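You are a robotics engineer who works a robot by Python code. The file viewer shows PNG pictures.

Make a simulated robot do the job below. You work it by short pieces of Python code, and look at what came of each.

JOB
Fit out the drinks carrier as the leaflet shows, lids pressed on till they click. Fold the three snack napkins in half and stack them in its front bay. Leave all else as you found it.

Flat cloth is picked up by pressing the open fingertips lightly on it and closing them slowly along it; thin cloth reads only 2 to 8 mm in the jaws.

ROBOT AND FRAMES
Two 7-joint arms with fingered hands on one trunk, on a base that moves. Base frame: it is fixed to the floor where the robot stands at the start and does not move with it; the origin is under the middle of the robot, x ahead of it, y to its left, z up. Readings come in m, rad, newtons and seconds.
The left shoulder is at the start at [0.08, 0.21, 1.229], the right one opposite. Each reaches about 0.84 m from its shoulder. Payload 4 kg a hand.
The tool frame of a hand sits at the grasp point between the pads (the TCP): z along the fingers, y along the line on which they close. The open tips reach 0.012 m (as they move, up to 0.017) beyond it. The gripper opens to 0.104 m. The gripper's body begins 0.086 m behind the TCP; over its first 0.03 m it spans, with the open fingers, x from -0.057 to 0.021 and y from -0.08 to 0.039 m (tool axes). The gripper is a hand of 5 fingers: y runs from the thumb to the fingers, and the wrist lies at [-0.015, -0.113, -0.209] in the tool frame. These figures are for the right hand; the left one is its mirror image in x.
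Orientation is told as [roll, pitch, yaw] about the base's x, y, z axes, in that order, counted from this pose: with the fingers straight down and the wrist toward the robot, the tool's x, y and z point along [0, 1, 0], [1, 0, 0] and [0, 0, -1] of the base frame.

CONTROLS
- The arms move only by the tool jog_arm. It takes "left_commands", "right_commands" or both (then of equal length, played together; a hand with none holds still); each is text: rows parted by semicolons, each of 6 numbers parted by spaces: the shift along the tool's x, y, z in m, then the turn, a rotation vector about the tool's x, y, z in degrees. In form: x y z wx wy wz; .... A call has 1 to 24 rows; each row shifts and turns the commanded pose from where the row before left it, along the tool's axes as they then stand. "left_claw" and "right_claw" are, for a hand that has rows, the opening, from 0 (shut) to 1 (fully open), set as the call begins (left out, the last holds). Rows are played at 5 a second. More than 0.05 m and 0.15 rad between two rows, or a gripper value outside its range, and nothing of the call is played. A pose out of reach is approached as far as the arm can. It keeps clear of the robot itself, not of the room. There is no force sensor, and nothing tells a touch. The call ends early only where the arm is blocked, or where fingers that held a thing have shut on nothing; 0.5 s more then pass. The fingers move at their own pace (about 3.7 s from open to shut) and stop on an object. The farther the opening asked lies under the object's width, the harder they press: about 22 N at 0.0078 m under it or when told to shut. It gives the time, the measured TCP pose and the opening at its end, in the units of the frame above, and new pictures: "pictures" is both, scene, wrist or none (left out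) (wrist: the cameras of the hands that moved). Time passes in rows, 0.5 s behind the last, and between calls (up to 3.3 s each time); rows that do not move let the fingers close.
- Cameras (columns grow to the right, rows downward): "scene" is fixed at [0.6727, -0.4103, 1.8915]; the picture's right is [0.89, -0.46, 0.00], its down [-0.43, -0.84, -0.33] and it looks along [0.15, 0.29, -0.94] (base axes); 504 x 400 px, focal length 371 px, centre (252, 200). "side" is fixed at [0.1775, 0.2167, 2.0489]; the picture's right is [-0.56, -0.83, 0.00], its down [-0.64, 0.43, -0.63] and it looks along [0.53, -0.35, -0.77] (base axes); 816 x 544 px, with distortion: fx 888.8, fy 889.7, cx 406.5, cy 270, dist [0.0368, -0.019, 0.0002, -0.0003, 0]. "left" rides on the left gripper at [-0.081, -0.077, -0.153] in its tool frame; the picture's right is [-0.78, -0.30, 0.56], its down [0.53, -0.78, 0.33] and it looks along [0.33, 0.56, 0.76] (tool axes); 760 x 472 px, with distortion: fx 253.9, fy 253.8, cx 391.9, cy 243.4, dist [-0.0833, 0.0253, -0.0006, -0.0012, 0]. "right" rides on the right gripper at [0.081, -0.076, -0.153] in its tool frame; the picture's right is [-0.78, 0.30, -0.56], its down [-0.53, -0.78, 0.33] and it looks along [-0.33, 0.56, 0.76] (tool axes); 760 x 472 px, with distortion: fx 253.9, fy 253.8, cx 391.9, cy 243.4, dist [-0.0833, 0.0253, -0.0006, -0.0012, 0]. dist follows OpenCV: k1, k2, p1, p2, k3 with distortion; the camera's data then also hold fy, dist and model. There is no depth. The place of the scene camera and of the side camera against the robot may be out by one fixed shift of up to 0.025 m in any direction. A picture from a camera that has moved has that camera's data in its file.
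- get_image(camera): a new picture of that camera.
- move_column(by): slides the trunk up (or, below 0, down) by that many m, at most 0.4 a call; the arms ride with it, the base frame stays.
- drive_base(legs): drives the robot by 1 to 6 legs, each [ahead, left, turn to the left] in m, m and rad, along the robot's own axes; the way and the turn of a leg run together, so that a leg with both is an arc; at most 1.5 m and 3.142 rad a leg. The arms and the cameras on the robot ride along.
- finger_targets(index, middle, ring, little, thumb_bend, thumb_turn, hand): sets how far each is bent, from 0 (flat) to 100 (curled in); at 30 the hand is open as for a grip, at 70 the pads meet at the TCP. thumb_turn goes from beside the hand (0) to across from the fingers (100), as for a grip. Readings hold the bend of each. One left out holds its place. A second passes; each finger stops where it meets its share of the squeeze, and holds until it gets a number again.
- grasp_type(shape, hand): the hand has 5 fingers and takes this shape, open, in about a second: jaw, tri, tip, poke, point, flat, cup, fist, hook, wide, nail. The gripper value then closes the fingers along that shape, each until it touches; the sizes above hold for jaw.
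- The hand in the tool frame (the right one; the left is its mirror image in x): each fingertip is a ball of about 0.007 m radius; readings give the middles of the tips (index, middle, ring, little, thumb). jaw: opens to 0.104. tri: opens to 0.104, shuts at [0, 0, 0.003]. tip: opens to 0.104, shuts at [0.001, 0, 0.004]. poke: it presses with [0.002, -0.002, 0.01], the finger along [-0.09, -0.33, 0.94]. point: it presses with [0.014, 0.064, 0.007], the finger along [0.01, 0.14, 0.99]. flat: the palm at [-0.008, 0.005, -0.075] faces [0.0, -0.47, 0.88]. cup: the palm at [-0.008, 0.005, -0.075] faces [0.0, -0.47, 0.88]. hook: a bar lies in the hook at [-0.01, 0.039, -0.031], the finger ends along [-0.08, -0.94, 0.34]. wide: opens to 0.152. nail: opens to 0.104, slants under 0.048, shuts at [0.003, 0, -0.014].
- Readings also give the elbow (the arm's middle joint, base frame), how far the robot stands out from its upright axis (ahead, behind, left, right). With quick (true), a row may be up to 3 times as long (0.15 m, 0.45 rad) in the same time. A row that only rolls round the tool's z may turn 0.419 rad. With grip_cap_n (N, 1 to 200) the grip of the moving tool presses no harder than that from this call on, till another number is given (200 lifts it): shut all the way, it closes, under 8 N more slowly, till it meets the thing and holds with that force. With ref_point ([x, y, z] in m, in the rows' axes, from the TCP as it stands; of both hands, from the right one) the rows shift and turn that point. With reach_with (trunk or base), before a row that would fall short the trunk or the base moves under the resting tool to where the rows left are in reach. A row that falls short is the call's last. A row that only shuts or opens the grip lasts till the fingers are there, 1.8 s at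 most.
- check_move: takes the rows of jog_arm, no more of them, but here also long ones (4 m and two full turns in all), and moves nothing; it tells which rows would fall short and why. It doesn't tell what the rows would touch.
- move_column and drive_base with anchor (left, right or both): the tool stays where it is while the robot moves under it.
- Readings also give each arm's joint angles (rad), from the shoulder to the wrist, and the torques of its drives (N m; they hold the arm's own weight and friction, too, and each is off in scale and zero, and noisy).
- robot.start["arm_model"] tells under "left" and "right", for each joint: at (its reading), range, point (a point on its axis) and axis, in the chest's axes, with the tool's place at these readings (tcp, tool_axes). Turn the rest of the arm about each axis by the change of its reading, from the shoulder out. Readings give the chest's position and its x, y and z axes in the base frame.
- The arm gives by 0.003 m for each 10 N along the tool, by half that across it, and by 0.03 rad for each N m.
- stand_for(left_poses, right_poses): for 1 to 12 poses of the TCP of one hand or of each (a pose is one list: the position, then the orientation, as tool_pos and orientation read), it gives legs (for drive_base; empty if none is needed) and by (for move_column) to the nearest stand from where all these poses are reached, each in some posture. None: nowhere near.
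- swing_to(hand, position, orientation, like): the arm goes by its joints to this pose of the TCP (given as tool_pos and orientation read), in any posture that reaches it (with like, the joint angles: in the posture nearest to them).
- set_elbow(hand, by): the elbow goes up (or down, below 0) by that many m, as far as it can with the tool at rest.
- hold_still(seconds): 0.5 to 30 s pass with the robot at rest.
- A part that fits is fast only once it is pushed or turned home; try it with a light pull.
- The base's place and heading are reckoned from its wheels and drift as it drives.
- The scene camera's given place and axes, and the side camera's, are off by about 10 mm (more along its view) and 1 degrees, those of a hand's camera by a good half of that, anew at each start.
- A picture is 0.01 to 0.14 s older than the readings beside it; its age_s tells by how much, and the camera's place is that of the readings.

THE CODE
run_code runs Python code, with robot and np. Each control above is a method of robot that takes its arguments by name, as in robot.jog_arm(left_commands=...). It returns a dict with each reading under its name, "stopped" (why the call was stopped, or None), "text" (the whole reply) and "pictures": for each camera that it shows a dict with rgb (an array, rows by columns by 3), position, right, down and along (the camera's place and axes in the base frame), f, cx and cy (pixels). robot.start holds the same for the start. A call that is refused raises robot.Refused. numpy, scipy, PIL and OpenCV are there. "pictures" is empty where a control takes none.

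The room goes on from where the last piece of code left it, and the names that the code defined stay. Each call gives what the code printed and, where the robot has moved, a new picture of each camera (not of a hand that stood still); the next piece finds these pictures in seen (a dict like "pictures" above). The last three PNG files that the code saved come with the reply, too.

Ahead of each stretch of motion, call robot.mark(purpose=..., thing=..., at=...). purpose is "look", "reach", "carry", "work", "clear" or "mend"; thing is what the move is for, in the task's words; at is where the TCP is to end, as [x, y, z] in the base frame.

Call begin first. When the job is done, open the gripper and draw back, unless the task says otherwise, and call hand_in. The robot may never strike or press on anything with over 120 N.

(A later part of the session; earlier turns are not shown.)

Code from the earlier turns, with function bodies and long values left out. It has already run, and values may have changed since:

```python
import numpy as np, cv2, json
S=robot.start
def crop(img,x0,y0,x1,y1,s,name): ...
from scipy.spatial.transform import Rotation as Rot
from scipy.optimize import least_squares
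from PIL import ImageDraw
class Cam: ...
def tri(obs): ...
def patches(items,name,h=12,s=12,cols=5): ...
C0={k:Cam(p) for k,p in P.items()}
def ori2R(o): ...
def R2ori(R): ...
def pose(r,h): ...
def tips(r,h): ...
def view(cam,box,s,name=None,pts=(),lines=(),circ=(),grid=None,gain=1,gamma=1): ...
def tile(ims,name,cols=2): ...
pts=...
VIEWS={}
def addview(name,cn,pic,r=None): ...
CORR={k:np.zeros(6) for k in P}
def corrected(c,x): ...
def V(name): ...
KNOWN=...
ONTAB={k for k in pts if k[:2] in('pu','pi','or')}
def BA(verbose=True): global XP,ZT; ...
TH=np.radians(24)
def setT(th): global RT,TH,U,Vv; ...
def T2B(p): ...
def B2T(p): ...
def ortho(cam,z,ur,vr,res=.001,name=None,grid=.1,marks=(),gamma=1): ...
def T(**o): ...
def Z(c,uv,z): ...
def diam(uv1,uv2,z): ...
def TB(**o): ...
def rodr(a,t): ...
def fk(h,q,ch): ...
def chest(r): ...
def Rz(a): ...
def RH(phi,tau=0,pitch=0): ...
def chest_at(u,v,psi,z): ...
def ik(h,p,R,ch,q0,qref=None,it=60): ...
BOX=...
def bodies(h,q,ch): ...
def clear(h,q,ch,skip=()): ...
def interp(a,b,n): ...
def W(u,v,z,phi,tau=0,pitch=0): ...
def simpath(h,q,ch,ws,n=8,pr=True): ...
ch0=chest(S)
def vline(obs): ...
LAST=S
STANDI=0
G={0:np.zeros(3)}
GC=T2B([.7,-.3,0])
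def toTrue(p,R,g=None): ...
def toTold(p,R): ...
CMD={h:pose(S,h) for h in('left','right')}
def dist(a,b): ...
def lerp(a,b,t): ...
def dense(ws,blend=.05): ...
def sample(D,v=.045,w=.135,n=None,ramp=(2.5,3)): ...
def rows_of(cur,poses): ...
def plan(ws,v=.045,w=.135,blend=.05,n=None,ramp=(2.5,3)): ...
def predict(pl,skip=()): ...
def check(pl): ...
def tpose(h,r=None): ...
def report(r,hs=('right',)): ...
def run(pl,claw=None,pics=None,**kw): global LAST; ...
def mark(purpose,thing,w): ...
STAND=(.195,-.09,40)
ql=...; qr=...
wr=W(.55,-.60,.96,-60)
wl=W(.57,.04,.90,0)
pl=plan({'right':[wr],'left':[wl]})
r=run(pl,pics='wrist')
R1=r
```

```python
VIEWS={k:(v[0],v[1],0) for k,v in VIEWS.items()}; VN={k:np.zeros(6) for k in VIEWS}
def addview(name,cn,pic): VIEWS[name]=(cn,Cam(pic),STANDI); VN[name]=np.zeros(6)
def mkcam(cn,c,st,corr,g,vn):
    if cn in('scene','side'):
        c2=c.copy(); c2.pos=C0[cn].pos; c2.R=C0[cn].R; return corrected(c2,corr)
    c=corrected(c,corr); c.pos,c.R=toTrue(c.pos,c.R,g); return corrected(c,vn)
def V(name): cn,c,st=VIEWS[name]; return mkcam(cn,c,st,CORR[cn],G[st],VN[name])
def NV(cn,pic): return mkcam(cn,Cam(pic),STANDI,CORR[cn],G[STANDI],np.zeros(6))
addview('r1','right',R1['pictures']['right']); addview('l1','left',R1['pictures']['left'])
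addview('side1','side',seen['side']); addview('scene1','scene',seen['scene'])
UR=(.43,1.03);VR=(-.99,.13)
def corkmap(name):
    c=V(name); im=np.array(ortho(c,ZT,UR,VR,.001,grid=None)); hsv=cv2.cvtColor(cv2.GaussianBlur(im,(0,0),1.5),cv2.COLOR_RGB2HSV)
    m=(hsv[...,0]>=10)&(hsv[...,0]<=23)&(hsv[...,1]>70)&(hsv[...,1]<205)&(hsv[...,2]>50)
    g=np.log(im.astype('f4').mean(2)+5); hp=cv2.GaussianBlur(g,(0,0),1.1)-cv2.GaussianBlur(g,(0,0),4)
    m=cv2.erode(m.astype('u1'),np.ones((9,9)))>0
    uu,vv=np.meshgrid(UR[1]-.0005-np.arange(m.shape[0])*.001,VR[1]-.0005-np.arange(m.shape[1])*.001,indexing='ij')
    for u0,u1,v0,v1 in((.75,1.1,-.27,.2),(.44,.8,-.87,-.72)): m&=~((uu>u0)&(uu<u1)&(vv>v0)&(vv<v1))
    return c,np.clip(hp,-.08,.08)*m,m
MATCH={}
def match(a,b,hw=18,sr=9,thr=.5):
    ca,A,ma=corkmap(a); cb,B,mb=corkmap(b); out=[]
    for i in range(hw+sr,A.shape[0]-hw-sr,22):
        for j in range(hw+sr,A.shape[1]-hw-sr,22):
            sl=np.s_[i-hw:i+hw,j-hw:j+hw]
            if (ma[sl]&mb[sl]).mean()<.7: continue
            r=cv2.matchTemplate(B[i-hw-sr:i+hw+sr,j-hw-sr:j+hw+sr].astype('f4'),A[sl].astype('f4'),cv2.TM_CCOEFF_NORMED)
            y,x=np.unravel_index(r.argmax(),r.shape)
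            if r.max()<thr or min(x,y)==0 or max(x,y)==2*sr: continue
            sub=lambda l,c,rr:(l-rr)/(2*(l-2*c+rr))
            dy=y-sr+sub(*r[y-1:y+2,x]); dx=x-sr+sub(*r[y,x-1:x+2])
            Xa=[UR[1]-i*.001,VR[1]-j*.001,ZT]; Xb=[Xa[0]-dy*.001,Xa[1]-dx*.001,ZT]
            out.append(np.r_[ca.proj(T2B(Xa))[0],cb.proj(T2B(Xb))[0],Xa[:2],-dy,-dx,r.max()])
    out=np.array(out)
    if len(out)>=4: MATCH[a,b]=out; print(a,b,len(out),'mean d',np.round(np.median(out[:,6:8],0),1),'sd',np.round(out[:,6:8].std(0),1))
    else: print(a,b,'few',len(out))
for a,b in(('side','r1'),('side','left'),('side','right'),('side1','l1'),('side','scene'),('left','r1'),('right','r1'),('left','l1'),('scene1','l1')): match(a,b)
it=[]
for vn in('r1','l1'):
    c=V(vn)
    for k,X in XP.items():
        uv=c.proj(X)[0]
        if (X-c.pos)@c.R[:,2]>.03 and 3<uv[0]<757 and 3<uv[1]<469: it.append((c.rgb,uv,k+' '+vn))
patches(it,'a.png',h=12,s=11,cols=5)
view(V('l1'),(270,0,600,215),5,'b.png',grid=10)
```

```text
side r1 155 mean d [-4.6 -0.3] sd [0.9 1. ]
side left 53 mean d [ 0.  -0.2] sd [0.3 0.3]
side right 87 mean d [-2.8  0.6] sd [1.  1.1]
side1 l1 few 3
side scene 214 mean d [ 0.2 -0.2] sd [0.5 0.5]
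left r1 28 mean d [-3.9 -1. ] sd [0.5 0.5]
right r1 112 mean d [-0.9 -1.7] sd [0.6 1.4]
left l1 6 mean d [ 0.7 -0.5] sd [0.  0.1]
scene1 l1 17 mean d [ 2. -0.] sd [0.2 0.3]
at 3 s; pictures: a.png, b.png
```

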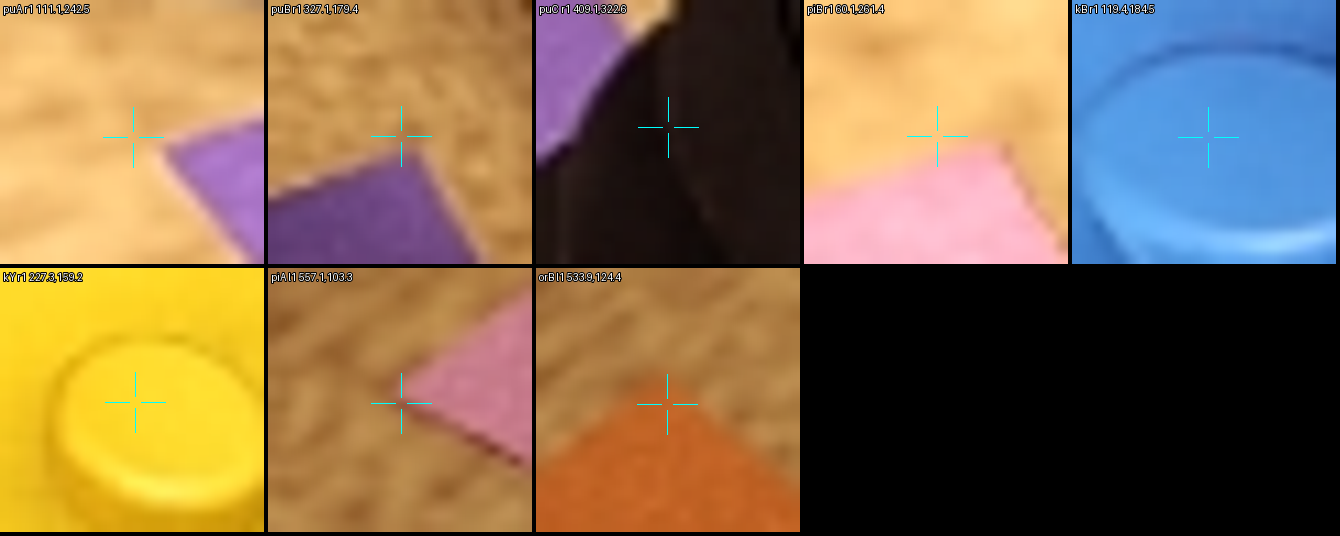

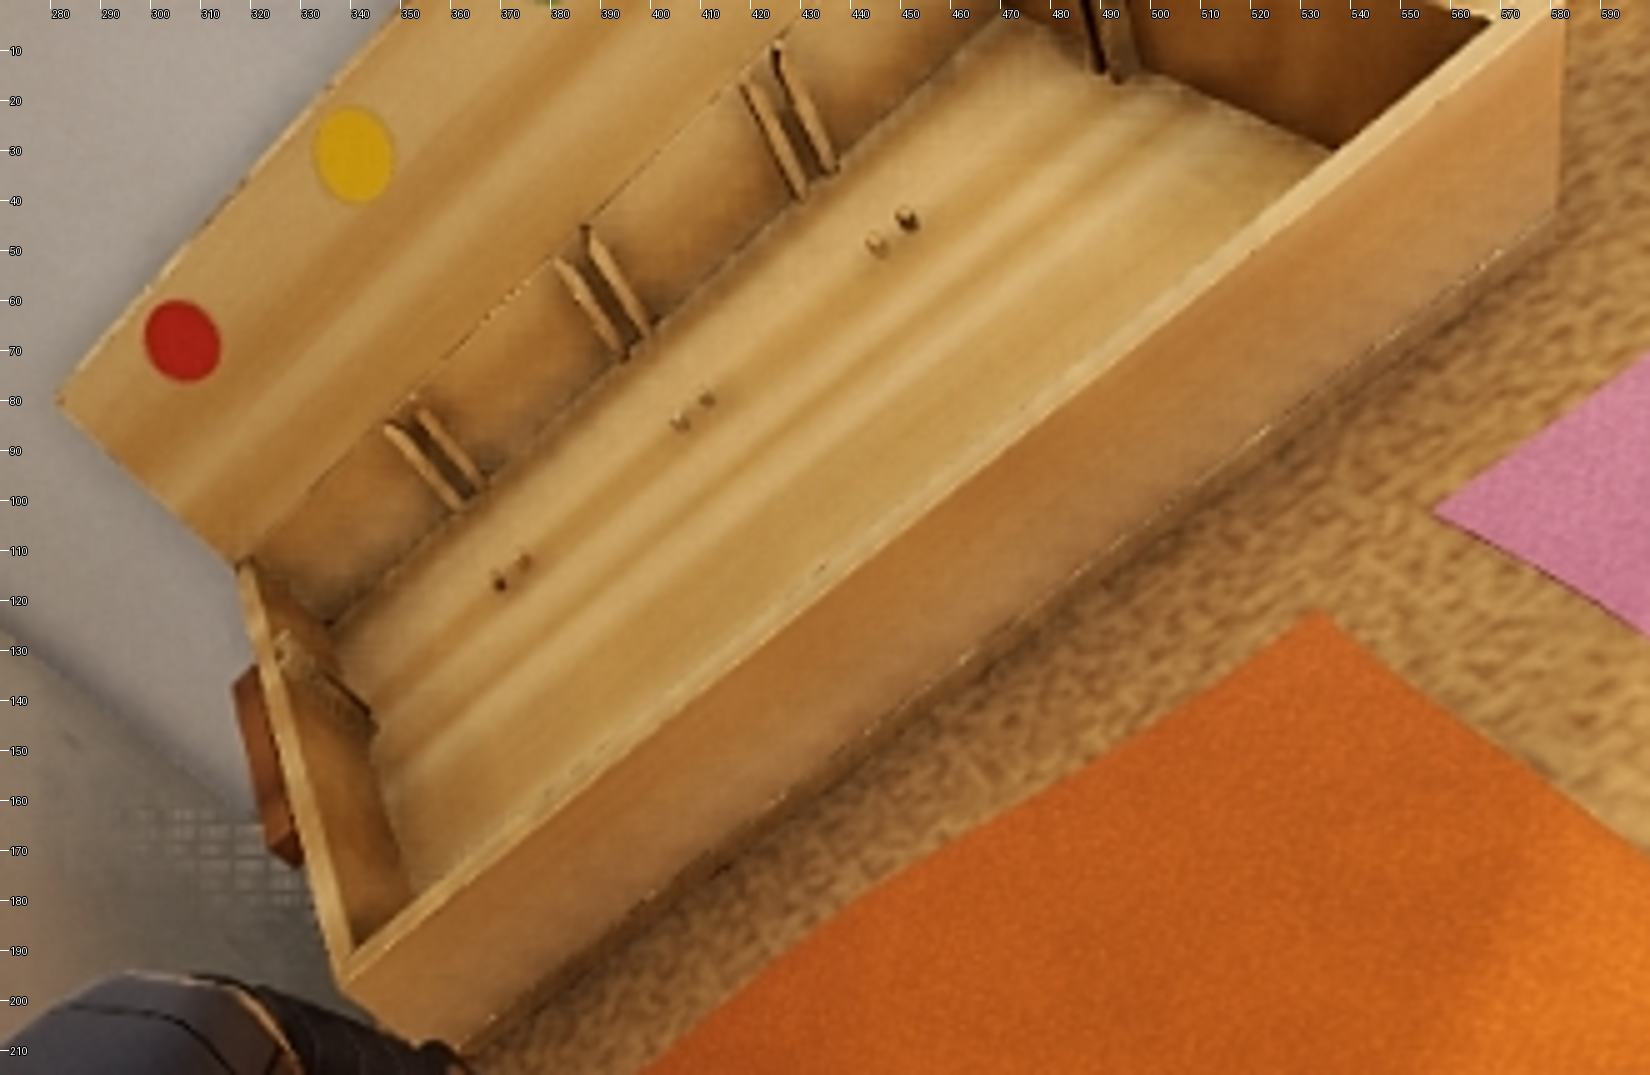

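```python
pts['puA']['r1']=(113.2,243.2); pts['puB']['r1']=(328.3,180.3); pts['piB']['r1']=(66,261.8); pts['kB']['r1']=(122.9,186.2); pts['kY']['r1']=(229.6,161)
pts['piA']['l1']=(556.3,102.2); pts['orB']['l1']=(533.6,121.3)
pts['dotR']=dict(l1=(306.5,68),scene=(191.3,41.5)); pts['dotY']=dict(l1=(340.8,30.8),scene=(210.7,53.7),left=(253.5,217.3))
pts['nub3']=dict(side=(107.0,491.5),scene=(229.5,107.2),l1=(448.3,46.4)); pts['nub2']=dict(side=(66,536.5),scene=(210.5,95),l1=(408.7,82.3)); pts['nub1']=dict(scene=(192,82.8),l1=(372.4,114.5))
pts['cFL']=dict(l1=(337.8,197.5),scene=(134.8,97.3))
pts['orA']=dict(scene1=(130.3,115.7),l1=(372,232)); del pts['orA']
FREEG=[]
def BA(verbose=True,show=()):
    global ZT,XP
    names=list(pts); cams=list(CORR); hv=[n for n,v in VIEWS.items() if v[0] in('left','right') and (any(n in m for m in MATCH) or any(n in o for o in pts.values()))]
    X0=[tri([(V(c),uv) for c,uv in pts[k].items()])[0] for k in names]
    x0=np.concatenate([CORR[c] for c in cams]+[[ZT]]+[G[s] for s in FREEG]+[VN[n] for n in hv]+X0)
    i1=25+3*len(FREEG); i2=i1+6*len(hv)
    byv={}
    for i,k in enumerate(names):
        for c,uv in pts[k].items(): byv.setdefault(c,[]).append((i,uv))
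    byv={c:(np.array([a for a,b in l]),np.array([b for a,b in l])) for c,l in byv.items()}
    ont=np.array([i for i,k in enumerate(names) if k in ONTAB])
    loc={m:[VIEWS[m[j]][1].ray(M[:,2*j:2*j+2])@VIEWS[m[j]][1].R for j in(0,1)] for m,M in MATCH.items()}
    def f(x,parts=False):
        cc={c:x[6*i:6*i+6] for i,c in enumerate(cams)}; z=x[24]; g=dict(G); g.update({s:x[25+3*i:28+3*i] for i,s in enumerate(FREEG)})
        vn=dict(VN); vn.update({n:x[i1+6*i:i1+6*i+6] for i,n in enumerate(hv)})
        vs={n:mkcam(*v,cc[v[0]],g[v[2]],vn[n]) for n,v in VIEWS.items() if n in hv or v[0] in('scene','side')}
        X=x[i2:].reshape(-1,3); r=[]; pr={}
        for c,(ii,uv) in byv.items(): r.append(((vs[c].proj(X[ii])-uv)/.5).ravel())
        r.append((X[ont,2]-z-.001)/.001)
        for c,Xk,uv,sg in KNOWN: r.append((corrected(VIEWS[c][1],cc[c]).proj(Xk)[0]-uv)/sg)
        for m,(la,lb) in loc.items():
            Q=[]
            for n,l in zip(m,(la,lb)):
                d=l@vs[n].R.T; Q.append(vs[n].pos[:2]+d[:,:2]*((z-vs[n].pos[2])/d[:,2])[:,None])
            e=Q[0]-Q[1]; pr[m]=e; r.append((e/(.0004*max(1,np.sqrt(len(e)/20)))).ravel())
        for c in cams:
            s=(.005,.009) if c in('left','right') else (.02,.017)
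            r+=[cc[c][:3]/s[0],cc[c][3:]/s[1]]
        for n in hv: r+=[vn[n][:3]/.0006,vn[n][3:]/.002]
        return pr if parts else np.concatenate(r)
    o=least_squares(f,x0,loss='soft_l1',x_scale=.01,max_nfev=25); x=o.x
    for i,c in enumerate(cams): CORR[c]=x[6*i:6*i+6]
    ZT=x[24]; XP=dict(zip(names,x[i2:].reshape(-1,3)))
    for i,s in enumerate(FREEG): G[s]=x[25+3*i:28+3*i]
    for i,n in enumerate(hv): VN[n]=x[i1+6*i:i1+6*i+6]
    sd=np.sqrt(np.diag(np.linalg.inv(o.jac.T@o.jac)))
    if verbose:
        for i,c in enumerate(cams): print(c,np.round(CORR[c][:3]*1000,1),np.round(np.degrees(CORR[c][3:]),2),'sd',np.round(sd[6*i:6*i+3]*1000,1))
        print('ZT',round(ZT,4),round(sd[24],4),{s:np.round(G[s],4) for s in FREEG})
        for n in hv: print(' ',n,np.round(VN[n][:3]*1000,1),np.round(np.degrees(VN[n][3:]),2))
        print({m:round(float(np.sqrt(np.median((e**2).sum(1)))*1000),2) for m,e in f(x,True).items()})
        for i,k in enumerate(names):
            if show=='all' or k in show: print(k,np.round(B2T(XP[k]),4),np.round(np.concatenate([V(c).proj(XP[k])[0]-uv for c,uv in pts[k].items()]),1))
import time; t0=time.time(); BA(show='all'); print(time.time()-t0)
```

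```text
scene [-12.6  14.6  -8.1] [ 0.14 -0.06  0.57] sd [2.  3.3 1.8]
right [-0.1  2.7 -5.3] [-0.23 -0.11 -0.17] sd [0.7 0.6 1.1]
left [-0.9 -1.  -0.5] [ 0.31  0.33 -0.38] sd [0.8 0.7 1.2]
side [  3.8   4.4 -19.8] [ 0.61  0.1  -0.46] sd [2.3 1.6 2.3]
ZT 0.7998 0.0014 {}
  right [-0.2  0.3  0.2] [-0.07  0.03 -0.03]
  left [ 0.1 -0.3  0. ] [ 0.01  0.04 -0.02]
  r1 [-0.  -0.1 -0.3] [ 0.04 -0.11  0.01]
  l1 [ 0.   0.  -0.1] [ 0.03 -0.01  0.  ]
{('side', 'r1'): 0.11, ('side', 'left'): 0.11, ('side', 'right'): 0.26, ('side', 'scene'): 0.1, ('left', 'r1'): 0.11, ('right', 'r1'): 0.27, ('left', 'l1'): 0.12, ('scene1', 'l1'): 0.14}
puA [ 0.712  -0.461   0.8005] [-0.4 -0.2 -0.6 -0.5 -0.3 -0.2 -0.3 -0.4  0.6  0.4]
puB [ 0.7079 -0.7106  0.8008] [-0.  -0.   0.3 -0.2 -0.3 -0.2  0.2  0.2]
puC [ 0.4569 -0.7028  0.8008] [-0.2 -0.3 -0.3  0.1 -0.   0.1]
puD [ 0.4599 -0.4543  0.8001] [-0.2  0.2 -0.5  0.3  0.  -0.4 -0.1 -0.1]
piA [ 0.7124 -0.1809  0.8005] [-0.1 -0.1 -0.5 -0.1  0.2  0.1]
piB [ 0.7075 -0.4303  0.8011] [-0.3 -0.1  0.3 -0.3 -0.1 -0.2  0.4  0.8 -0.1  0.4]
piC [ 0.4563 -0.4234  0.8006] [ 0.3  0.4 -0.1  0.  -0.   0.1  0.4 -0.6]
piD [ 0.4597 -0.174   0.8008] [-0.6  0.2 -0.1 -0.1]
orB [ 0.7068 -0.1491  0.8017] [ 0.6  0.6 -0.9 -0.4  0.1  1. ]
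orC [ 0.4568 -0.1419  0.8008] [-0.5  0.2 -0.  -0.1]
kG [ 0.759  -0.3187  0.8203] [ 0.1  0.   0.1  0.1 -0.2  0. ]
kB [ 0.7538 -0.4884  0.8226] [-0.2  0.  -0.2 -0.3 -0.1 -0.3 -0.1  0.1  0.1  0.1]
kY [ 0.7573 -0.5869  0.8239] [-0.1  0.2 -0.4 -0.3 -0.3 -0.1  0.5  0.3  0.  -0. ]
cFR [ 0.7583 -0.2435  0.8512] [-0.3 -0.6 -0.9  0.4  0.2  0.2]
dotG [ 1.0064 -0.1142  0.9181] [ 0.  -0.1 -0.   0.1]
dotB [ 1.0068 -0.1969  0.9178] [-0.   0.   0.  -0.1]
cBRtop [ 1.0157 -0.2446  0.9313] [-0.1  0.1  0.1 -0.2]
leafBL [ 0.8317 -0.2561  1.1348] [ 0.4 -0.3 -0.2  0.3  0.1 -0.1]
dotR [1.0065 0.0505 0.919 ] [ 0. -0. -0. -0.]
dotY [ 1.007  -0.0317  0.9191] [-0.1 -0.1  0.  -0.1  0.2  0.1]
nub3 [ 0.9382 -0.1553  0.8111] [ 0.  -0.1 -0.1 -0.2  0.1  0. ]
nub2 [ 0.9393 -0.0728  0.8092] [ 0.1  0.2  0.4 -0.4 -0.  -0.1]
nub1 [0.9364 0.0099 0.8106] [ 0.  0. -0.  0.]
cFL [0.7587 0.0978 0.852 ] [-0.   0.   0.1  0.1]
2.11893892288208
at 3 s; pictures: none, as the robot has not moved
```

```python
x,y,hd=LAST['robot x, y, heading']; goal=T2B([STAND[0],STAND[1],0]); gh=TH+np.radians(STAND[2])
d=Rz(-gh)@(goal-[x,y,0]); print(d,gh-hd)
mark('reach','long divider',wr)
r=robot.drive_base(legs=[[0,0,float(gh-hd)],[float(d[0]),float(d[1]),0]],anchor='both'); LAST=r
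print(r['text']); report(r,('left','right')); print(r['pictures']['scene']['position'])
```

```text
[ 0.09218016 -0.19685359  0.        ] 1.1318460199183227
time_s: 17.6
left_tool_pos: [0.5016, 0.2813, 0.8998]
left_orientation: [0.0, 0.002, 0.438]
left_grip_width: 0.1036
left_shape: jaw
left_bend: [30.0, 30.0, 30.0, 30.0, 30.0, 97.0]
left_fingertips: [[-0.0055, 0.0574, 0.0034], [0.0106, 0.0588, 0.0042], [0.0282, 0.0598, -0.0001], [0.0428, 0.0571, -0.0188], [0.0002, -0.0585, 0.0022]]
left_joint angles: [-0.634, 0.38, -0.321, 1.733, -0.045, -1.471, 0.264]
left_joint torques: [-1.28, 9.3, -0.28, 6.6, -0.16, 0.81, -0.18]
left_elbow: [0.142, 0.216, 0.943]
right_tool_pos: [0.7534, -0.3073, 0.9614]
right_orientation: [0.0, 0.0, -0.614]
right_grip_width: 0.1038
right_shape: jaw
right_bend: [30.0, 30.0, 30.0, 30.0, 30.0, 97.0]
right_fingertips: [[0.0064, 0.0578, 0.003], [-0.0114, 0.0592, 0.0038], [-0.0284, 0.0584, -0.0007], [-0.0428, 0.0569, -0.0189], [0.0008, -0.059, 0.0019]]
right_joint angles: [1.445, 0.559, 0.703, 1.873, -0.096, -1.705, -0.471]
right_joint torques: [-0.72, 9.58, -1.73, 4.43, 0.26, 0.75, 0.08]
right_elbow: [0.587, -0.044, 0.966]
trunk travel left (down, up): [-0.604, 0.236]
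robot x, y, heading: [0.2204, 0.0029, 1.133]
stands out: [0.45, 0.27, 0.3, 0.69]
chest position: [0.2221, 0.0045, 1.2286]
chest axes: [[0.4219, 0.9066, -0.0011], [-0.9066, 0.4219, 0.0019], [0.0022, 0.0002, 1.0]]
left t 17.6 uvz [0.5734 0.0445 0.8998] err mm [ 3.4  4.5 -0.2] deg [-0.    0.11  0.25] grip 0.1036 q [-0.63  0.38 -0.32  1.73 -0.04 -1.47  0.26] elb [0.22 0.14 0.94] chest z 1.2286
right t 17.6 uvz [ 0.5545 -0.5955  0.9614] err mm [4.5 4.5 1.4] deg [-0.   -0.   -0.03] grip 0.1038 q [ 1.44  0.56  0.7   1.87 -0.1  -1.7  -0.47] elb [ 0.51 -0.29  0.97] chest z 1.2286
[ 0.6727 -0.4103  1.8915]
at 18 s; pictures: scene, right, left, side
```

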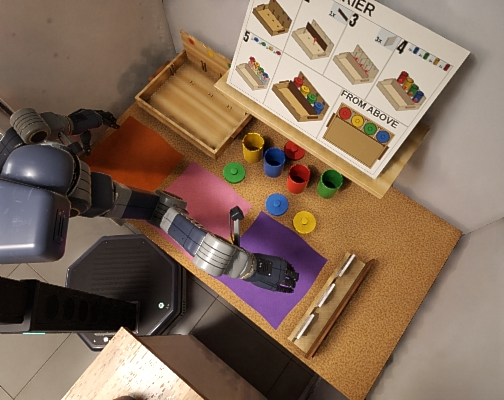

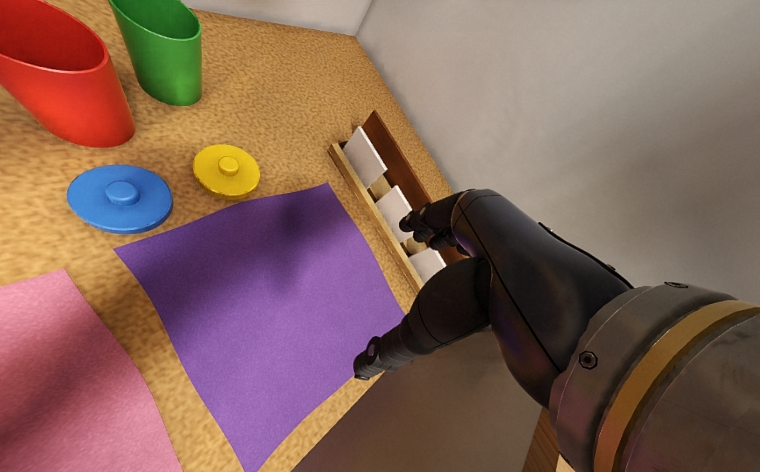

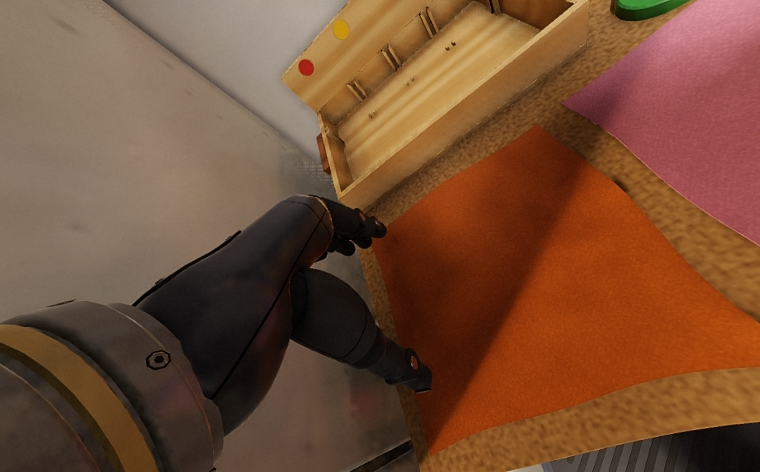

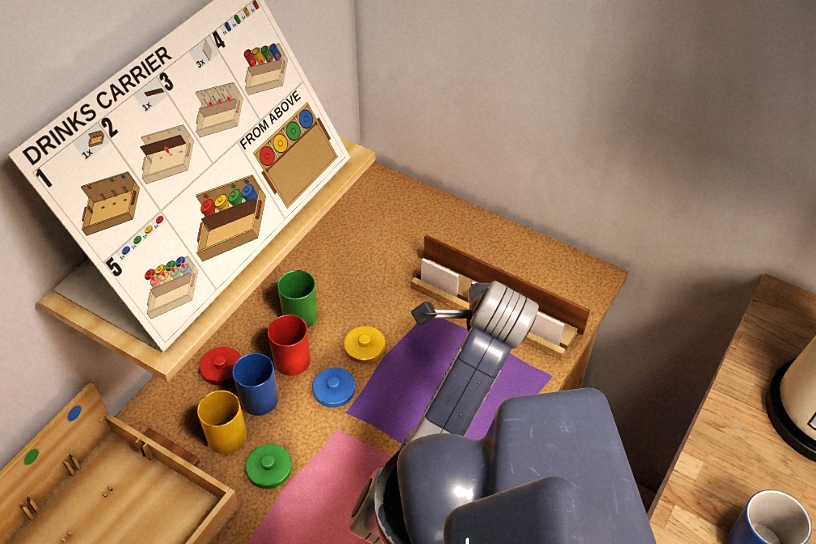

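```python
STANDI=1; G[1]=np.zeros(3); FREEG=[1]
addview('r2','right',seen['right']); addview('l2','left',seen['left'])
for a,b in(('side','r2'),('r1','r2'),('l1','l2'),('scene1','l2')): match(a,b,sr=12)
BA()
CMD={h:pose(LAST,h) for h in('left','right')}
mark('reach','long divider',W(.61,-.809,.865,-90))
r=robot.grasp_type(shape='tri',hand='right'); LAST=r; report(r); print(r['right_fingertips'],r['right_bend'])
```

```text
side r2 156 mean d [1.6 5.4] sd [0.6 0.3]
r1 r2 183 mean d [1.7 5.5] sd [0.5 0.3]
l1 l2 16 mean d [-1.7  4.1] sd [0.3 0.1]
scene1 l2 16 mean d [-1.4  4.1] sd [0.3 0.1]
scene [-12.8  14.6  -8. ] [ 0.14 -0.05  0.56] sd [2.  3.2 1.7]
right [-0.1  2.6 -5.1] [-0.26 -0.09 -0.16] sd [0.7 0.6 1.1]
left [-0.9 -1.  -0.5] [ 0.3  0.3 -0.4] sd [0.8 0.7 1.2]
side [  4.1   4.5 -19.7] [ 0.61  0.09 -0.46] sd [2.2 1.5 2.2]
ZT 0.7998 0.0013 {1: array([ 0.0027, -0.0038, -0.0029])}
  right [-0.3  0.3  0.2] [-0.04  0.02 -0.03]
  left [ 0.1 -0.3  0.1] [ 0.03  0.06 -0.01]
  r1 [-0.1  0.  -0.3] [ 0.07 -0.13  0.01]
  l1 [ 0.1 -0.  -0.1] [0.04 0.   0.01]
  r2 [ 0.1 -0.1  0. ] [-0.05  0.03  0.01]
  l2 [-0.1  0.1 -0. ] [-0.02 -0.04 -0.02]
{('side', 'r1'): 0.11, ('side', 'left'): 0.11, ('side', 'right'): 0.26, ('side', 'scene'): 0.1, ('left', 'r1'): 0.11, ('right', 'r1'): 0.27, ('left', 'l1'): 0.11, ('scene1', 'l1'): 0.12, ('side', 'r2'): 0.1, ('r1', 'r2'): 0.09, ('l1', 'l2'): 0.05, ('scene1', 'l2'): 0.2}
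right t 18.5 uvz [ 0.5542 -0.5994  0.9617] err mm [-0.3  0.3  0.3] deg [0. 0. 0.] grip 0.1021 q [ 1.44  0.56  0.7   1.87 -0.1  -1.7  -0.47] elb [ 0.51 -0.29  0.97] chest z 1.2286
[[0.0098, 0.0575, 0.0032], [-0.0089, 0.0592, 0.0042], [-0.0248, -0.0074, -0.0508], [-0.0375, -0.0088, -0.0564], [0.0005, -0.0606, 0.0017]] [31.0, 30.0, 92.0, 93.0, 30.0, 97.0]
at 19 s; pictures: scene, side
```

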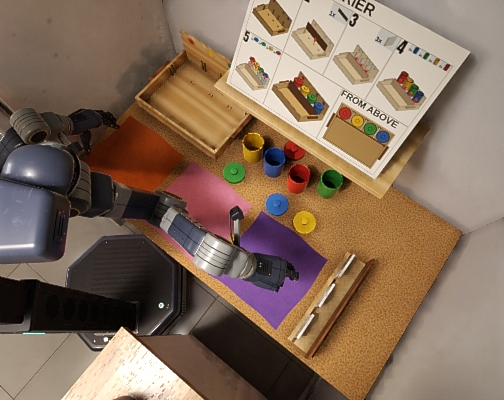

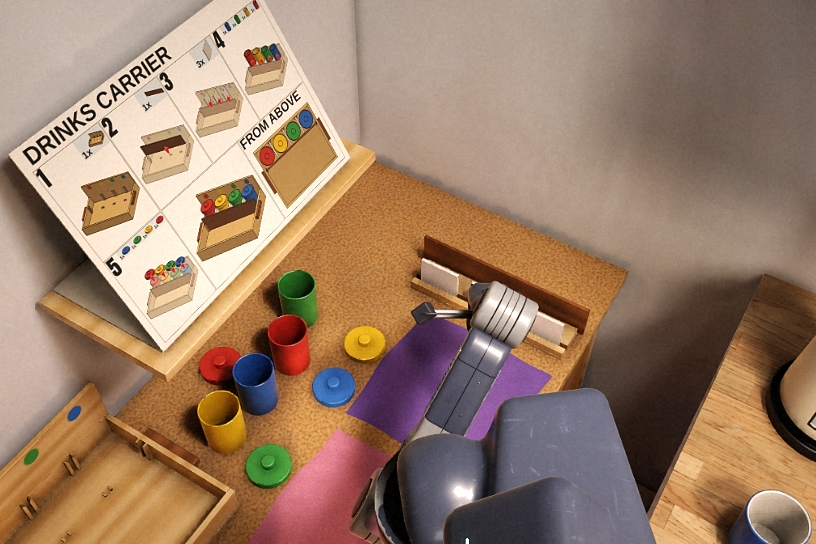

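```python
from scipy.ndimage import map_coordinates, gaussian_filter
import itertools
def boxedges(c,R,sz):
    """c,R in true base frame; returns list of (p0,p1,n1,n2,tag)"""
    E=[]
    for a in range(3):
        b,d=(a+1)%3,(a+2)%3
        for sb,sd_ in itertools.product((-1,1),(-1,1)):
            m=c+R[:,b]*sb*sz[b]/2+R[:,d]*sd_*sz[d]/2
            t=['0']*3; t[b]='+' if sb>0 else '-'; t[d]='+' if sd_>0 else '-'
            E.append((m-R[:,a]*sz[a]/2,m+R[:,a]*sz[a]/2,R[:,b]*sb,R[:,d]*sd_,''.join(t)))
    return E
def occluded(cam,X,boxes):
    o=np.zeros(len(X),bool)
    for c,R,sz in boxes:
        a=(cam.pos-c)@R; d=(X-cam.pos)@R; d[d==0]=1e-12; h=np.array(sz)/2
        t0=(-h-a)/d;t1=(h-a)/d; tn=np.minimum(t0,t1).max(1); tf=np.maximum(t0,t1).min(1)
        o|=(tn<tf)&(tn>0)&(tn<1-.0007/np.linalg.norm(d,axis=1))
    return o
def TBox(lo,hi): lo=np.array(lo,float);hi=np.array(hi,float); return T2B((lo+hi)/2),RT,hi-lo
def edgesearch(cam,uv,nrm,sr,sel=None):
    ts=np.arange(-sr-1,sr+1.01,.25); tan=np.stack([-nrm[:,1],nrm[:,0]],1); prof=0
    for k in(-1,0,1):
        q=uv[:,None]+nrm[:,None]*ts[None,:,None]+tan[:,None]*k-.5
        prof=prof+np.stack([map_coordinates(cam.rgb[...,ch].astype('f4'),[q[...,1],q[...,0]],order=1,mode='nearest') for ch in range(3)],-1)/3
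    if sel is not None: prof=sel(prof)
    g=np.linalg.norm(prof[:,4:]-prof[:,:-4],axis=-1); tt=ts[2:-2]
    g=gaussian_filter(g,(0,1)); i=(g*(1-.25*(tt/sr)**2)).argmax(1); ok=(i>1)&(i<len(tt)-2); i=np.clip(i,1,len(tt)-2); k=np.arange(len(i))
    l,c,r=g[k,i-1],g[k,i],g[k,i+1]; off=tt[i]+.25*np.clip((l-r)/(2*(l-2*c+r)-1e-9),-1,1)
    return off,c*ok
def samples_box(cam,box,occ,step=.004,tags=None,sil=False):
    out=[]
    for k,(p0,p1,n1,n2,tag) in enumerate(boxedges(*box)):
        if tags and tag not in tags: continue
        n=max(2,int(np.linalg.norm(p1-p0)/step)); t=(np.arange(n)+.5)/n; X=p0+(p1-p0)*t[:,None]
        f1=(cam.pos-X)@n1>0;f2=(cam.pos-X)@n2>0; vis=(f1^f2) if sil else (f1|f2)
        cc=(X-cam.pos)@cam.R; vis&=(cc[:,2]>.02)&(np.hypot(cc[:,0],cc[:,1])<2.2*cc[:,2])&~occluded(cam,X,occ)
        uv=cam.proj(X); H,Wd=cam.rgb.shape[:2]; vis&=(uv[:,0]>3)&(uv[:,0]<Wd-3)&(uv[:,1]>3)&(uv[:,1]<H-3)
        out+=[(k,x) for x in t[vis]]
    return out
def boxpts(box,smp):
    E=boxedges(*box); k=np.array([s[0] for s in smp]); t=np.array([s[1] for s in smp])[:,None]
    P0=np.array([e[0] for e in E])[k];P1=np.array([e[1] for e in E])[k]; return P0+(P1-P0)*t,(P1-P0)/np.linalg.norm(P1-P0,axis=1,keepdims=True)
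def fitbox(model,x0,sig,cams,occ=(),srs=(3,2,1.5,1.2),thr=10,tags=None,masks=None,sil=False,step=.004):
    x0=np.array(x0,float); sig=np.array(sig,float); x=x0.copy()
    for sr in srs:
        data=[]
        for ci,cam in enumerate(cams):
            smp=samples_box(cam,model(x),occ,step,tags,sil)
            if not smp: continue
            X,Tn=boxpts(model(x),smp); uv=cam.proj(X); t=cam.proj(X+1e-4*Tn)-uv; t/=np.linalg.norm(t,axis=1,keepdims=True); nr=np.stack([-t[:,1],t[:,0]],1)
            off,st=edgesearch(cam,uv,nr,sr); ok=st>thr
            if masks and masks[ci] is not None: ok&=~masks[ci][uv[:,1].astype(int),uv[:,0].astype(int)]
            if ok.any(): data.append((cam,[s for s,o in zip(smp,ok) if o],(uv+nr*off[:,None])[ok],nr[ok]))
        def f(x):
            b=model(x); return np.concatenate([((cam.proj(boxpts(b,s)[0])-q)*n).sum(1)/.4 for cam,s,q,n in data]+[(x-x0)/sig])
        o=least_squares(f,x,loss='cauchy',x_scale=sig); x=o.x
    sd=np.sqrt(np.diag(np.linalg.inv(o.jac.T@o.jac+np.diag(1/sig**2))))
    return x,sd,(len(o.fun),round(float(np.median(abs(o.fun))*.4),2))
def boxlines(box): return [[e[0],e[1]] for e in boxedges(*box)]
def roi(cam,X,m=12):
    uv=cam.proj(X); H,Wd=cam.rgb.shape[:2]
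    return (int(max(0,uv[:,0].min()-m)),int(max(0,uv[:,1].min()-m)),int(min(Wd,uv[:,0].max()+m)),int(min(H,uv[:,1].max()+m)))
def showbox(cam,boxes,size=900,occ=(),gamma=.75,box=None,step=.003):
    X=np.array([p for b in boxes for l in boxlines(b) for p in l]); b=box or roi(cam,X); s=min(14,size/max(b[2]-b[0],b[3]-b[1]))
    im=view(cam,b,s,gamma=gamma,grid=20); d=ImageDraw.Draw(im)
    for bx in boxes:
        smp=samples_box(cam,bx,occ,step)
        if smp:
            for u,v in (cam.proj(boxpts(bx,smp)[0])-b[:2])*s: d.ellipse([u-1,v-1,u+1,v+1],fill=(0,255,255))
    return im
def handmask(cam,thr=62,dil=7):
    im=cv2.GaussianBlur(cam.rgb,(0,0),.8).astype(int); m=((im[...,0]-im[...,2])<14)&(im.max(2)<thr+40)
    return cv2.dilate(m.astype('u1'),np.ones((dil,dil)))>0
# standing board: top centre (u,v,z), yaw, lean, length, height, thickness (box axes: along u, along v, up)
def board(x):
    R=RT@Rot.from_euler('zx',x[3:5],degrees=True).as_matrix(); return T2B(x[:3])-R[:,2]*x[6]/2,R,(x[5],x[7],x[6])
RACK=[TBox((.445,-.752,.8),(.755,-.742,.822)),TBox((.445,-.805,.8),(.755,-.762,.822))]
cams=[V(n) for n in('side','r1','r2','right','scene')]; mk=[None]+[handmask(c) for c in cams[1:4]]+[None]
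SM=[]
for u in(.708,.609,.509):
    x,sd,q=fitbox(board,[u,-.7565,.874,0,0,.073,.07,.006],[.005,.005,.005,1,2,.005,.0001,.002],cams,RACK,masks=mk,step=.002); SM.append(x); print(np.round(x,4),np.round(sd,4),q)
x,sd,q=fitbox(board,[.608,-.809,.873,-.5,0,.322,.07,.006],[.005,.005,.005,1,2,.005,.005,.002],cams,RACK+[board(s) for s in SM],masks=mk); LG=x; print(np.round(x,4),np.round(sd,4),q)
bs=[board(s) for s in SM]+[board(LG)]
tile([showbox(c,bs,occ=RACK+bs,size=950) for c in(cams[0],cams[2])],'a.png')
```

```text
[ 0.7097 -0.7593  0.8735  0.0391  1.3817  0.0761  0.07    0.    ] [0.0001 0.0001 0.0001 0.1373 0.2756 0.0002 0.0001 0.0001] (852, 0.12)
[ 0.6082 -0.7591  0.8737  0.1173  7.4233  0.0741  0.07    0.0001] [0.0001 0.0001 0.0001 0.1874 0.4215 0.0002 0.0001 0.0001] (651, 0.18)
[ 0.5082 -0.7591  0.8738  0.3072  7.7139  0.0733  0.07    0.0001] [0.0001 0.0001 0.0002 0.2319 0.5744 0.0002 0.0001 0.0002] (530, 0.14)
[ 0.609  -0.8088  0.8735  0.0114  4.3073  0.3242  0.0687  0.    ] [0.0001 0.0001 0.0001 0.034  0.5459 0.0003 0.003  0.0001] (772, 0.09)
at 19 s; pictures: a.png
```

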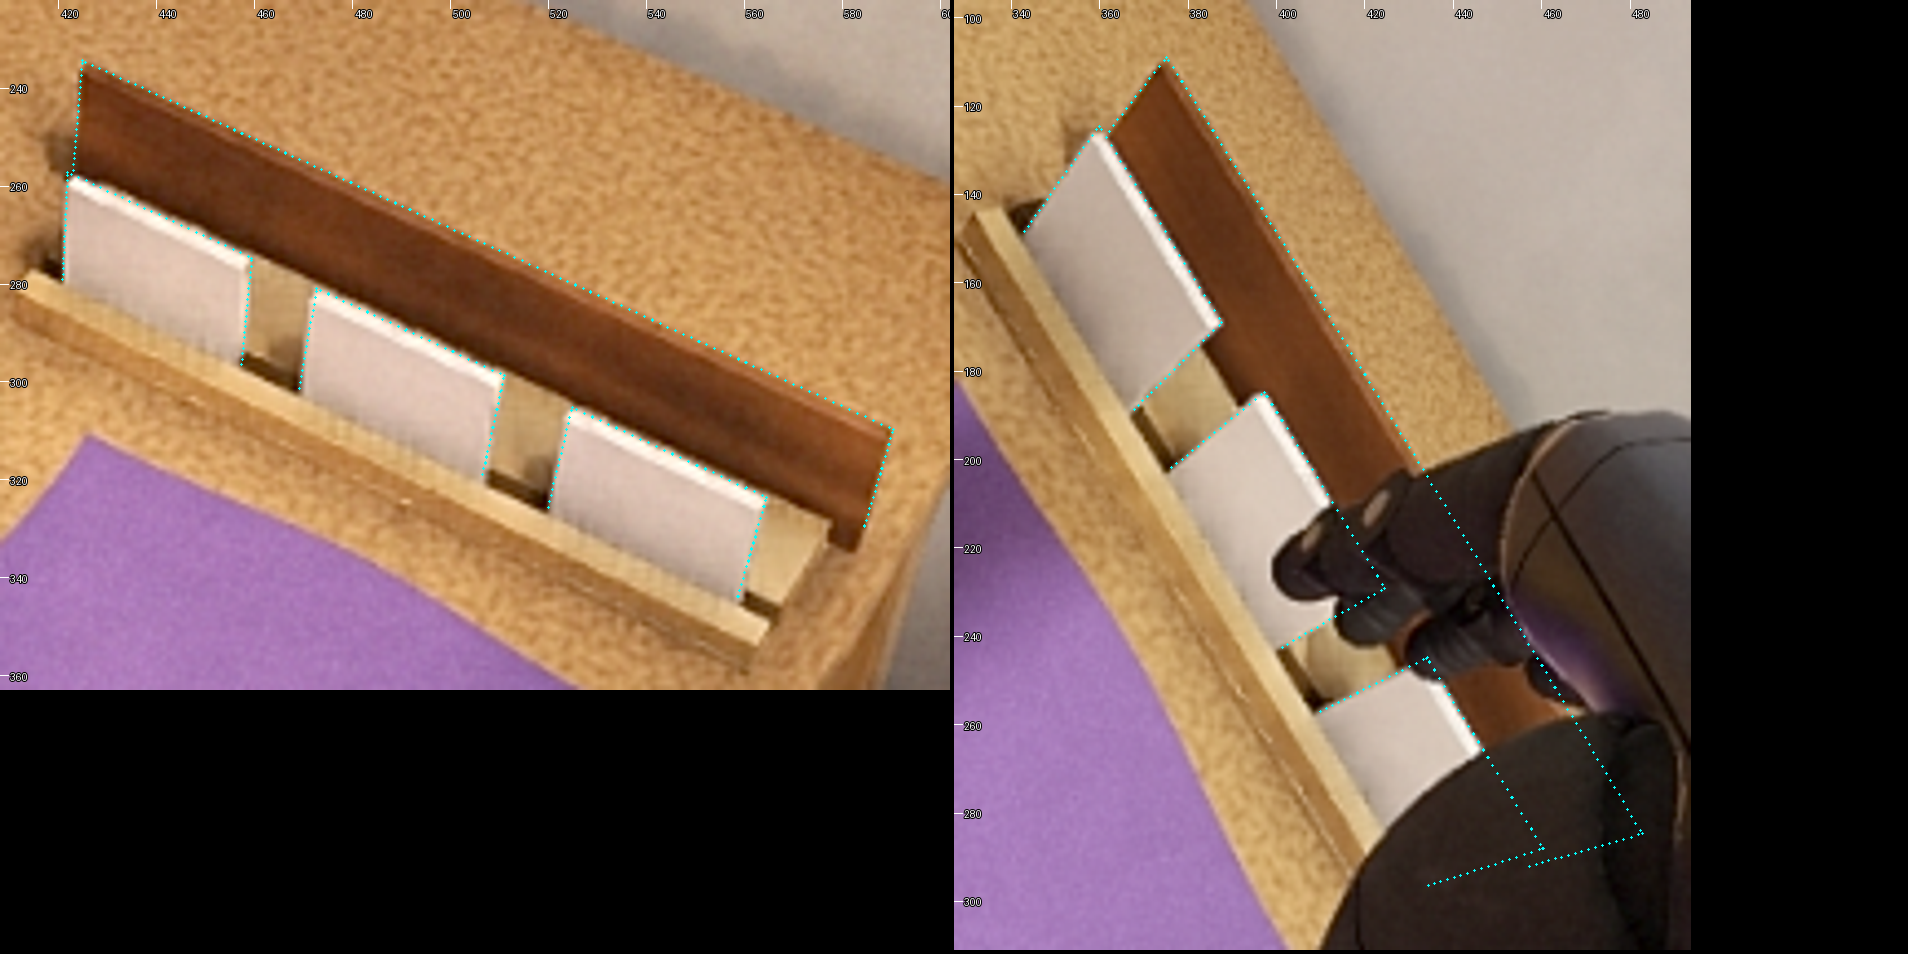

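```python
SM=[]
for u in(.708,.609,.509):
    x,sd,q=fitbox(board,[u,-.7565,.874,0,0,.073,.07,.006],[.005,.005,.005,1,2,.005,.0001,.0001],cams,RACK,masks=mk,step=.002,sil=True); SM.append(x); print(np.round(x,4),q)
x,sd,q=fitbox(board,[.608,-.806,.873,0,0,.322,.07,.006],[.005,.005,.005,1,2,.005,.0001,.0001],cams,RACK+[board(s) for s in SM],masks=mk,sil=True); LG=x; print(np.round(x,4),q)
print(Z('side',[(583,335),(576.5,331.5)],.8),B2T(V('side').onz([(583,335)],.803)))
wpre=W(LG[0],LG[1],.895,-90)
pl=plan({'right':[W(LG[0],LG[1]+.01,.935,-90),wpre]},blend=.06); predict(pl); check(pl)
```

```text
[ 0.7086 -0.7569  0.8735 -0.0139 -0.0759  0.0734  0.07    0.0049] (495, 0.11)
[ 0.6079 -0.757   0.8739 -0.3493  5.5972  0.0732  0.07    0.0043] (414, 0.17)
[ 0.5083 -0.7561  0.8737 -0.2379  1.1449  0.0717  0.07    0.006 ] (323, 0.15)
[ 0.608  -0.8059  0.8733 -0.0313 -0.4855  0.3213  0.07    0.006 ] (423, 0.08)
[[ 0.4481 -0.8091  0.8   ]
 [ 0.4608 -0.81    0.8   ]] [[ 0.4475647  -0.80688297  0.803     ]]
right rows 8 ikerr 0.0 d 0.541 q [ 1.67  1.02  0.61  0.77 -0.64 -1.04  0.22] clear (0.096, 'cam', 'shelf', 5)
every row is in reach
right fingertips at the last pose, as now bent (base frame): [[0.921, -0.52, 0.892], [0.905, -0.528, 0.891], [0.863, -0.475, 0.945], [0.851, -0.479, 0.951], [0.863, -0.417, 0.893]]
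at 19 s; pictures: scene, side
```

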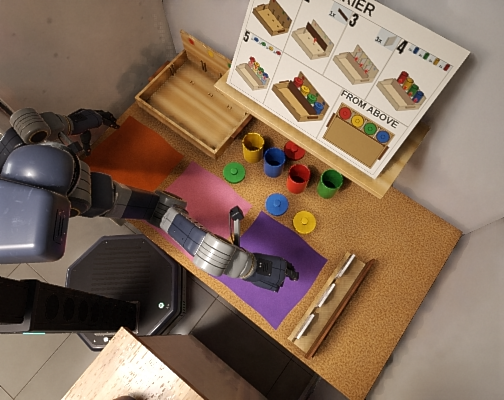

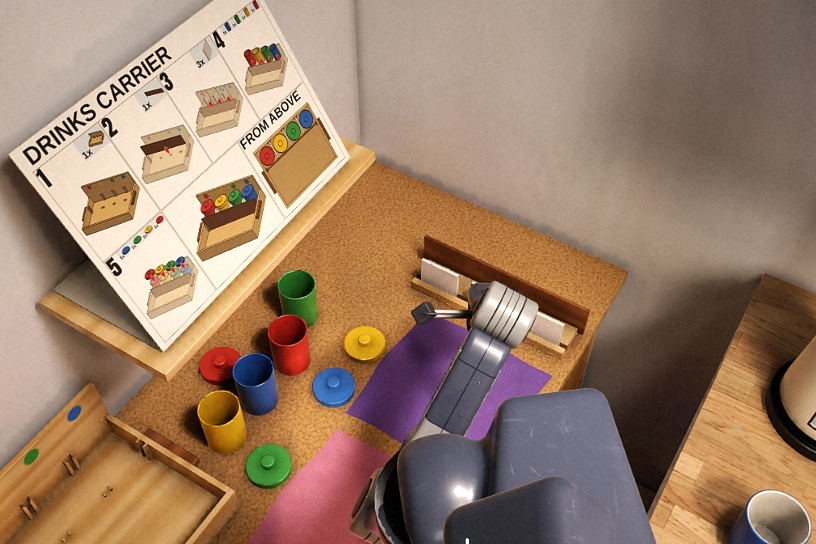

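```python
wpre=W(.608,-.806,.892,-90)
pl=plan({'right':[W(.608,-.80,.935,-90),wpre]},blend=.06,n=11)
mark('reach','long divider',W(.608,-.806,.864,-90))
r=run(pl,claw={'right':.22},pics='wrist'); print(r['right_fingertips'],r['right_bend'])
addview('r3','right',r['pictures']['right']); match('side','r3'); match('r2','r3')
c=V('r3'); tile([showbox(c,[board(s) for s in SM]+[board(LG)],occ=RACK,size=1400)],'a.png',cols=1)
```

```text
right t 21.9 uvz [ 0.6074 -0.805   0.8917] err mm [-0.6  1.  -0.3] deg [ 0.   -0.11  0.3 ] grip 0.0224 q [ 1.68  1.    0.6   0.78 -0.62 -1.04  0.21] elb [ 0.54 -0.39  1.05] chest z 1.2286
[[0.0089, 0.0184, 0.0041], [-0.0084, 0.0174, 0.0037], [-0.0249, -0.0073, -0.0556], [-0.0357, -0.0088, -0.0616], [-0.0006, -0.0194, 0.003]] [61.0, 61.0, 95.0, 96.0, 61.0, 100.0]
side r3 85 mean d [-0.9  1.1] sd [0.2 0.2]
r2 r3 59 mean d [-0.9  1.2] sd [0.1 0.2]
at 22 s; pictures: scene, right, side, a.png
```

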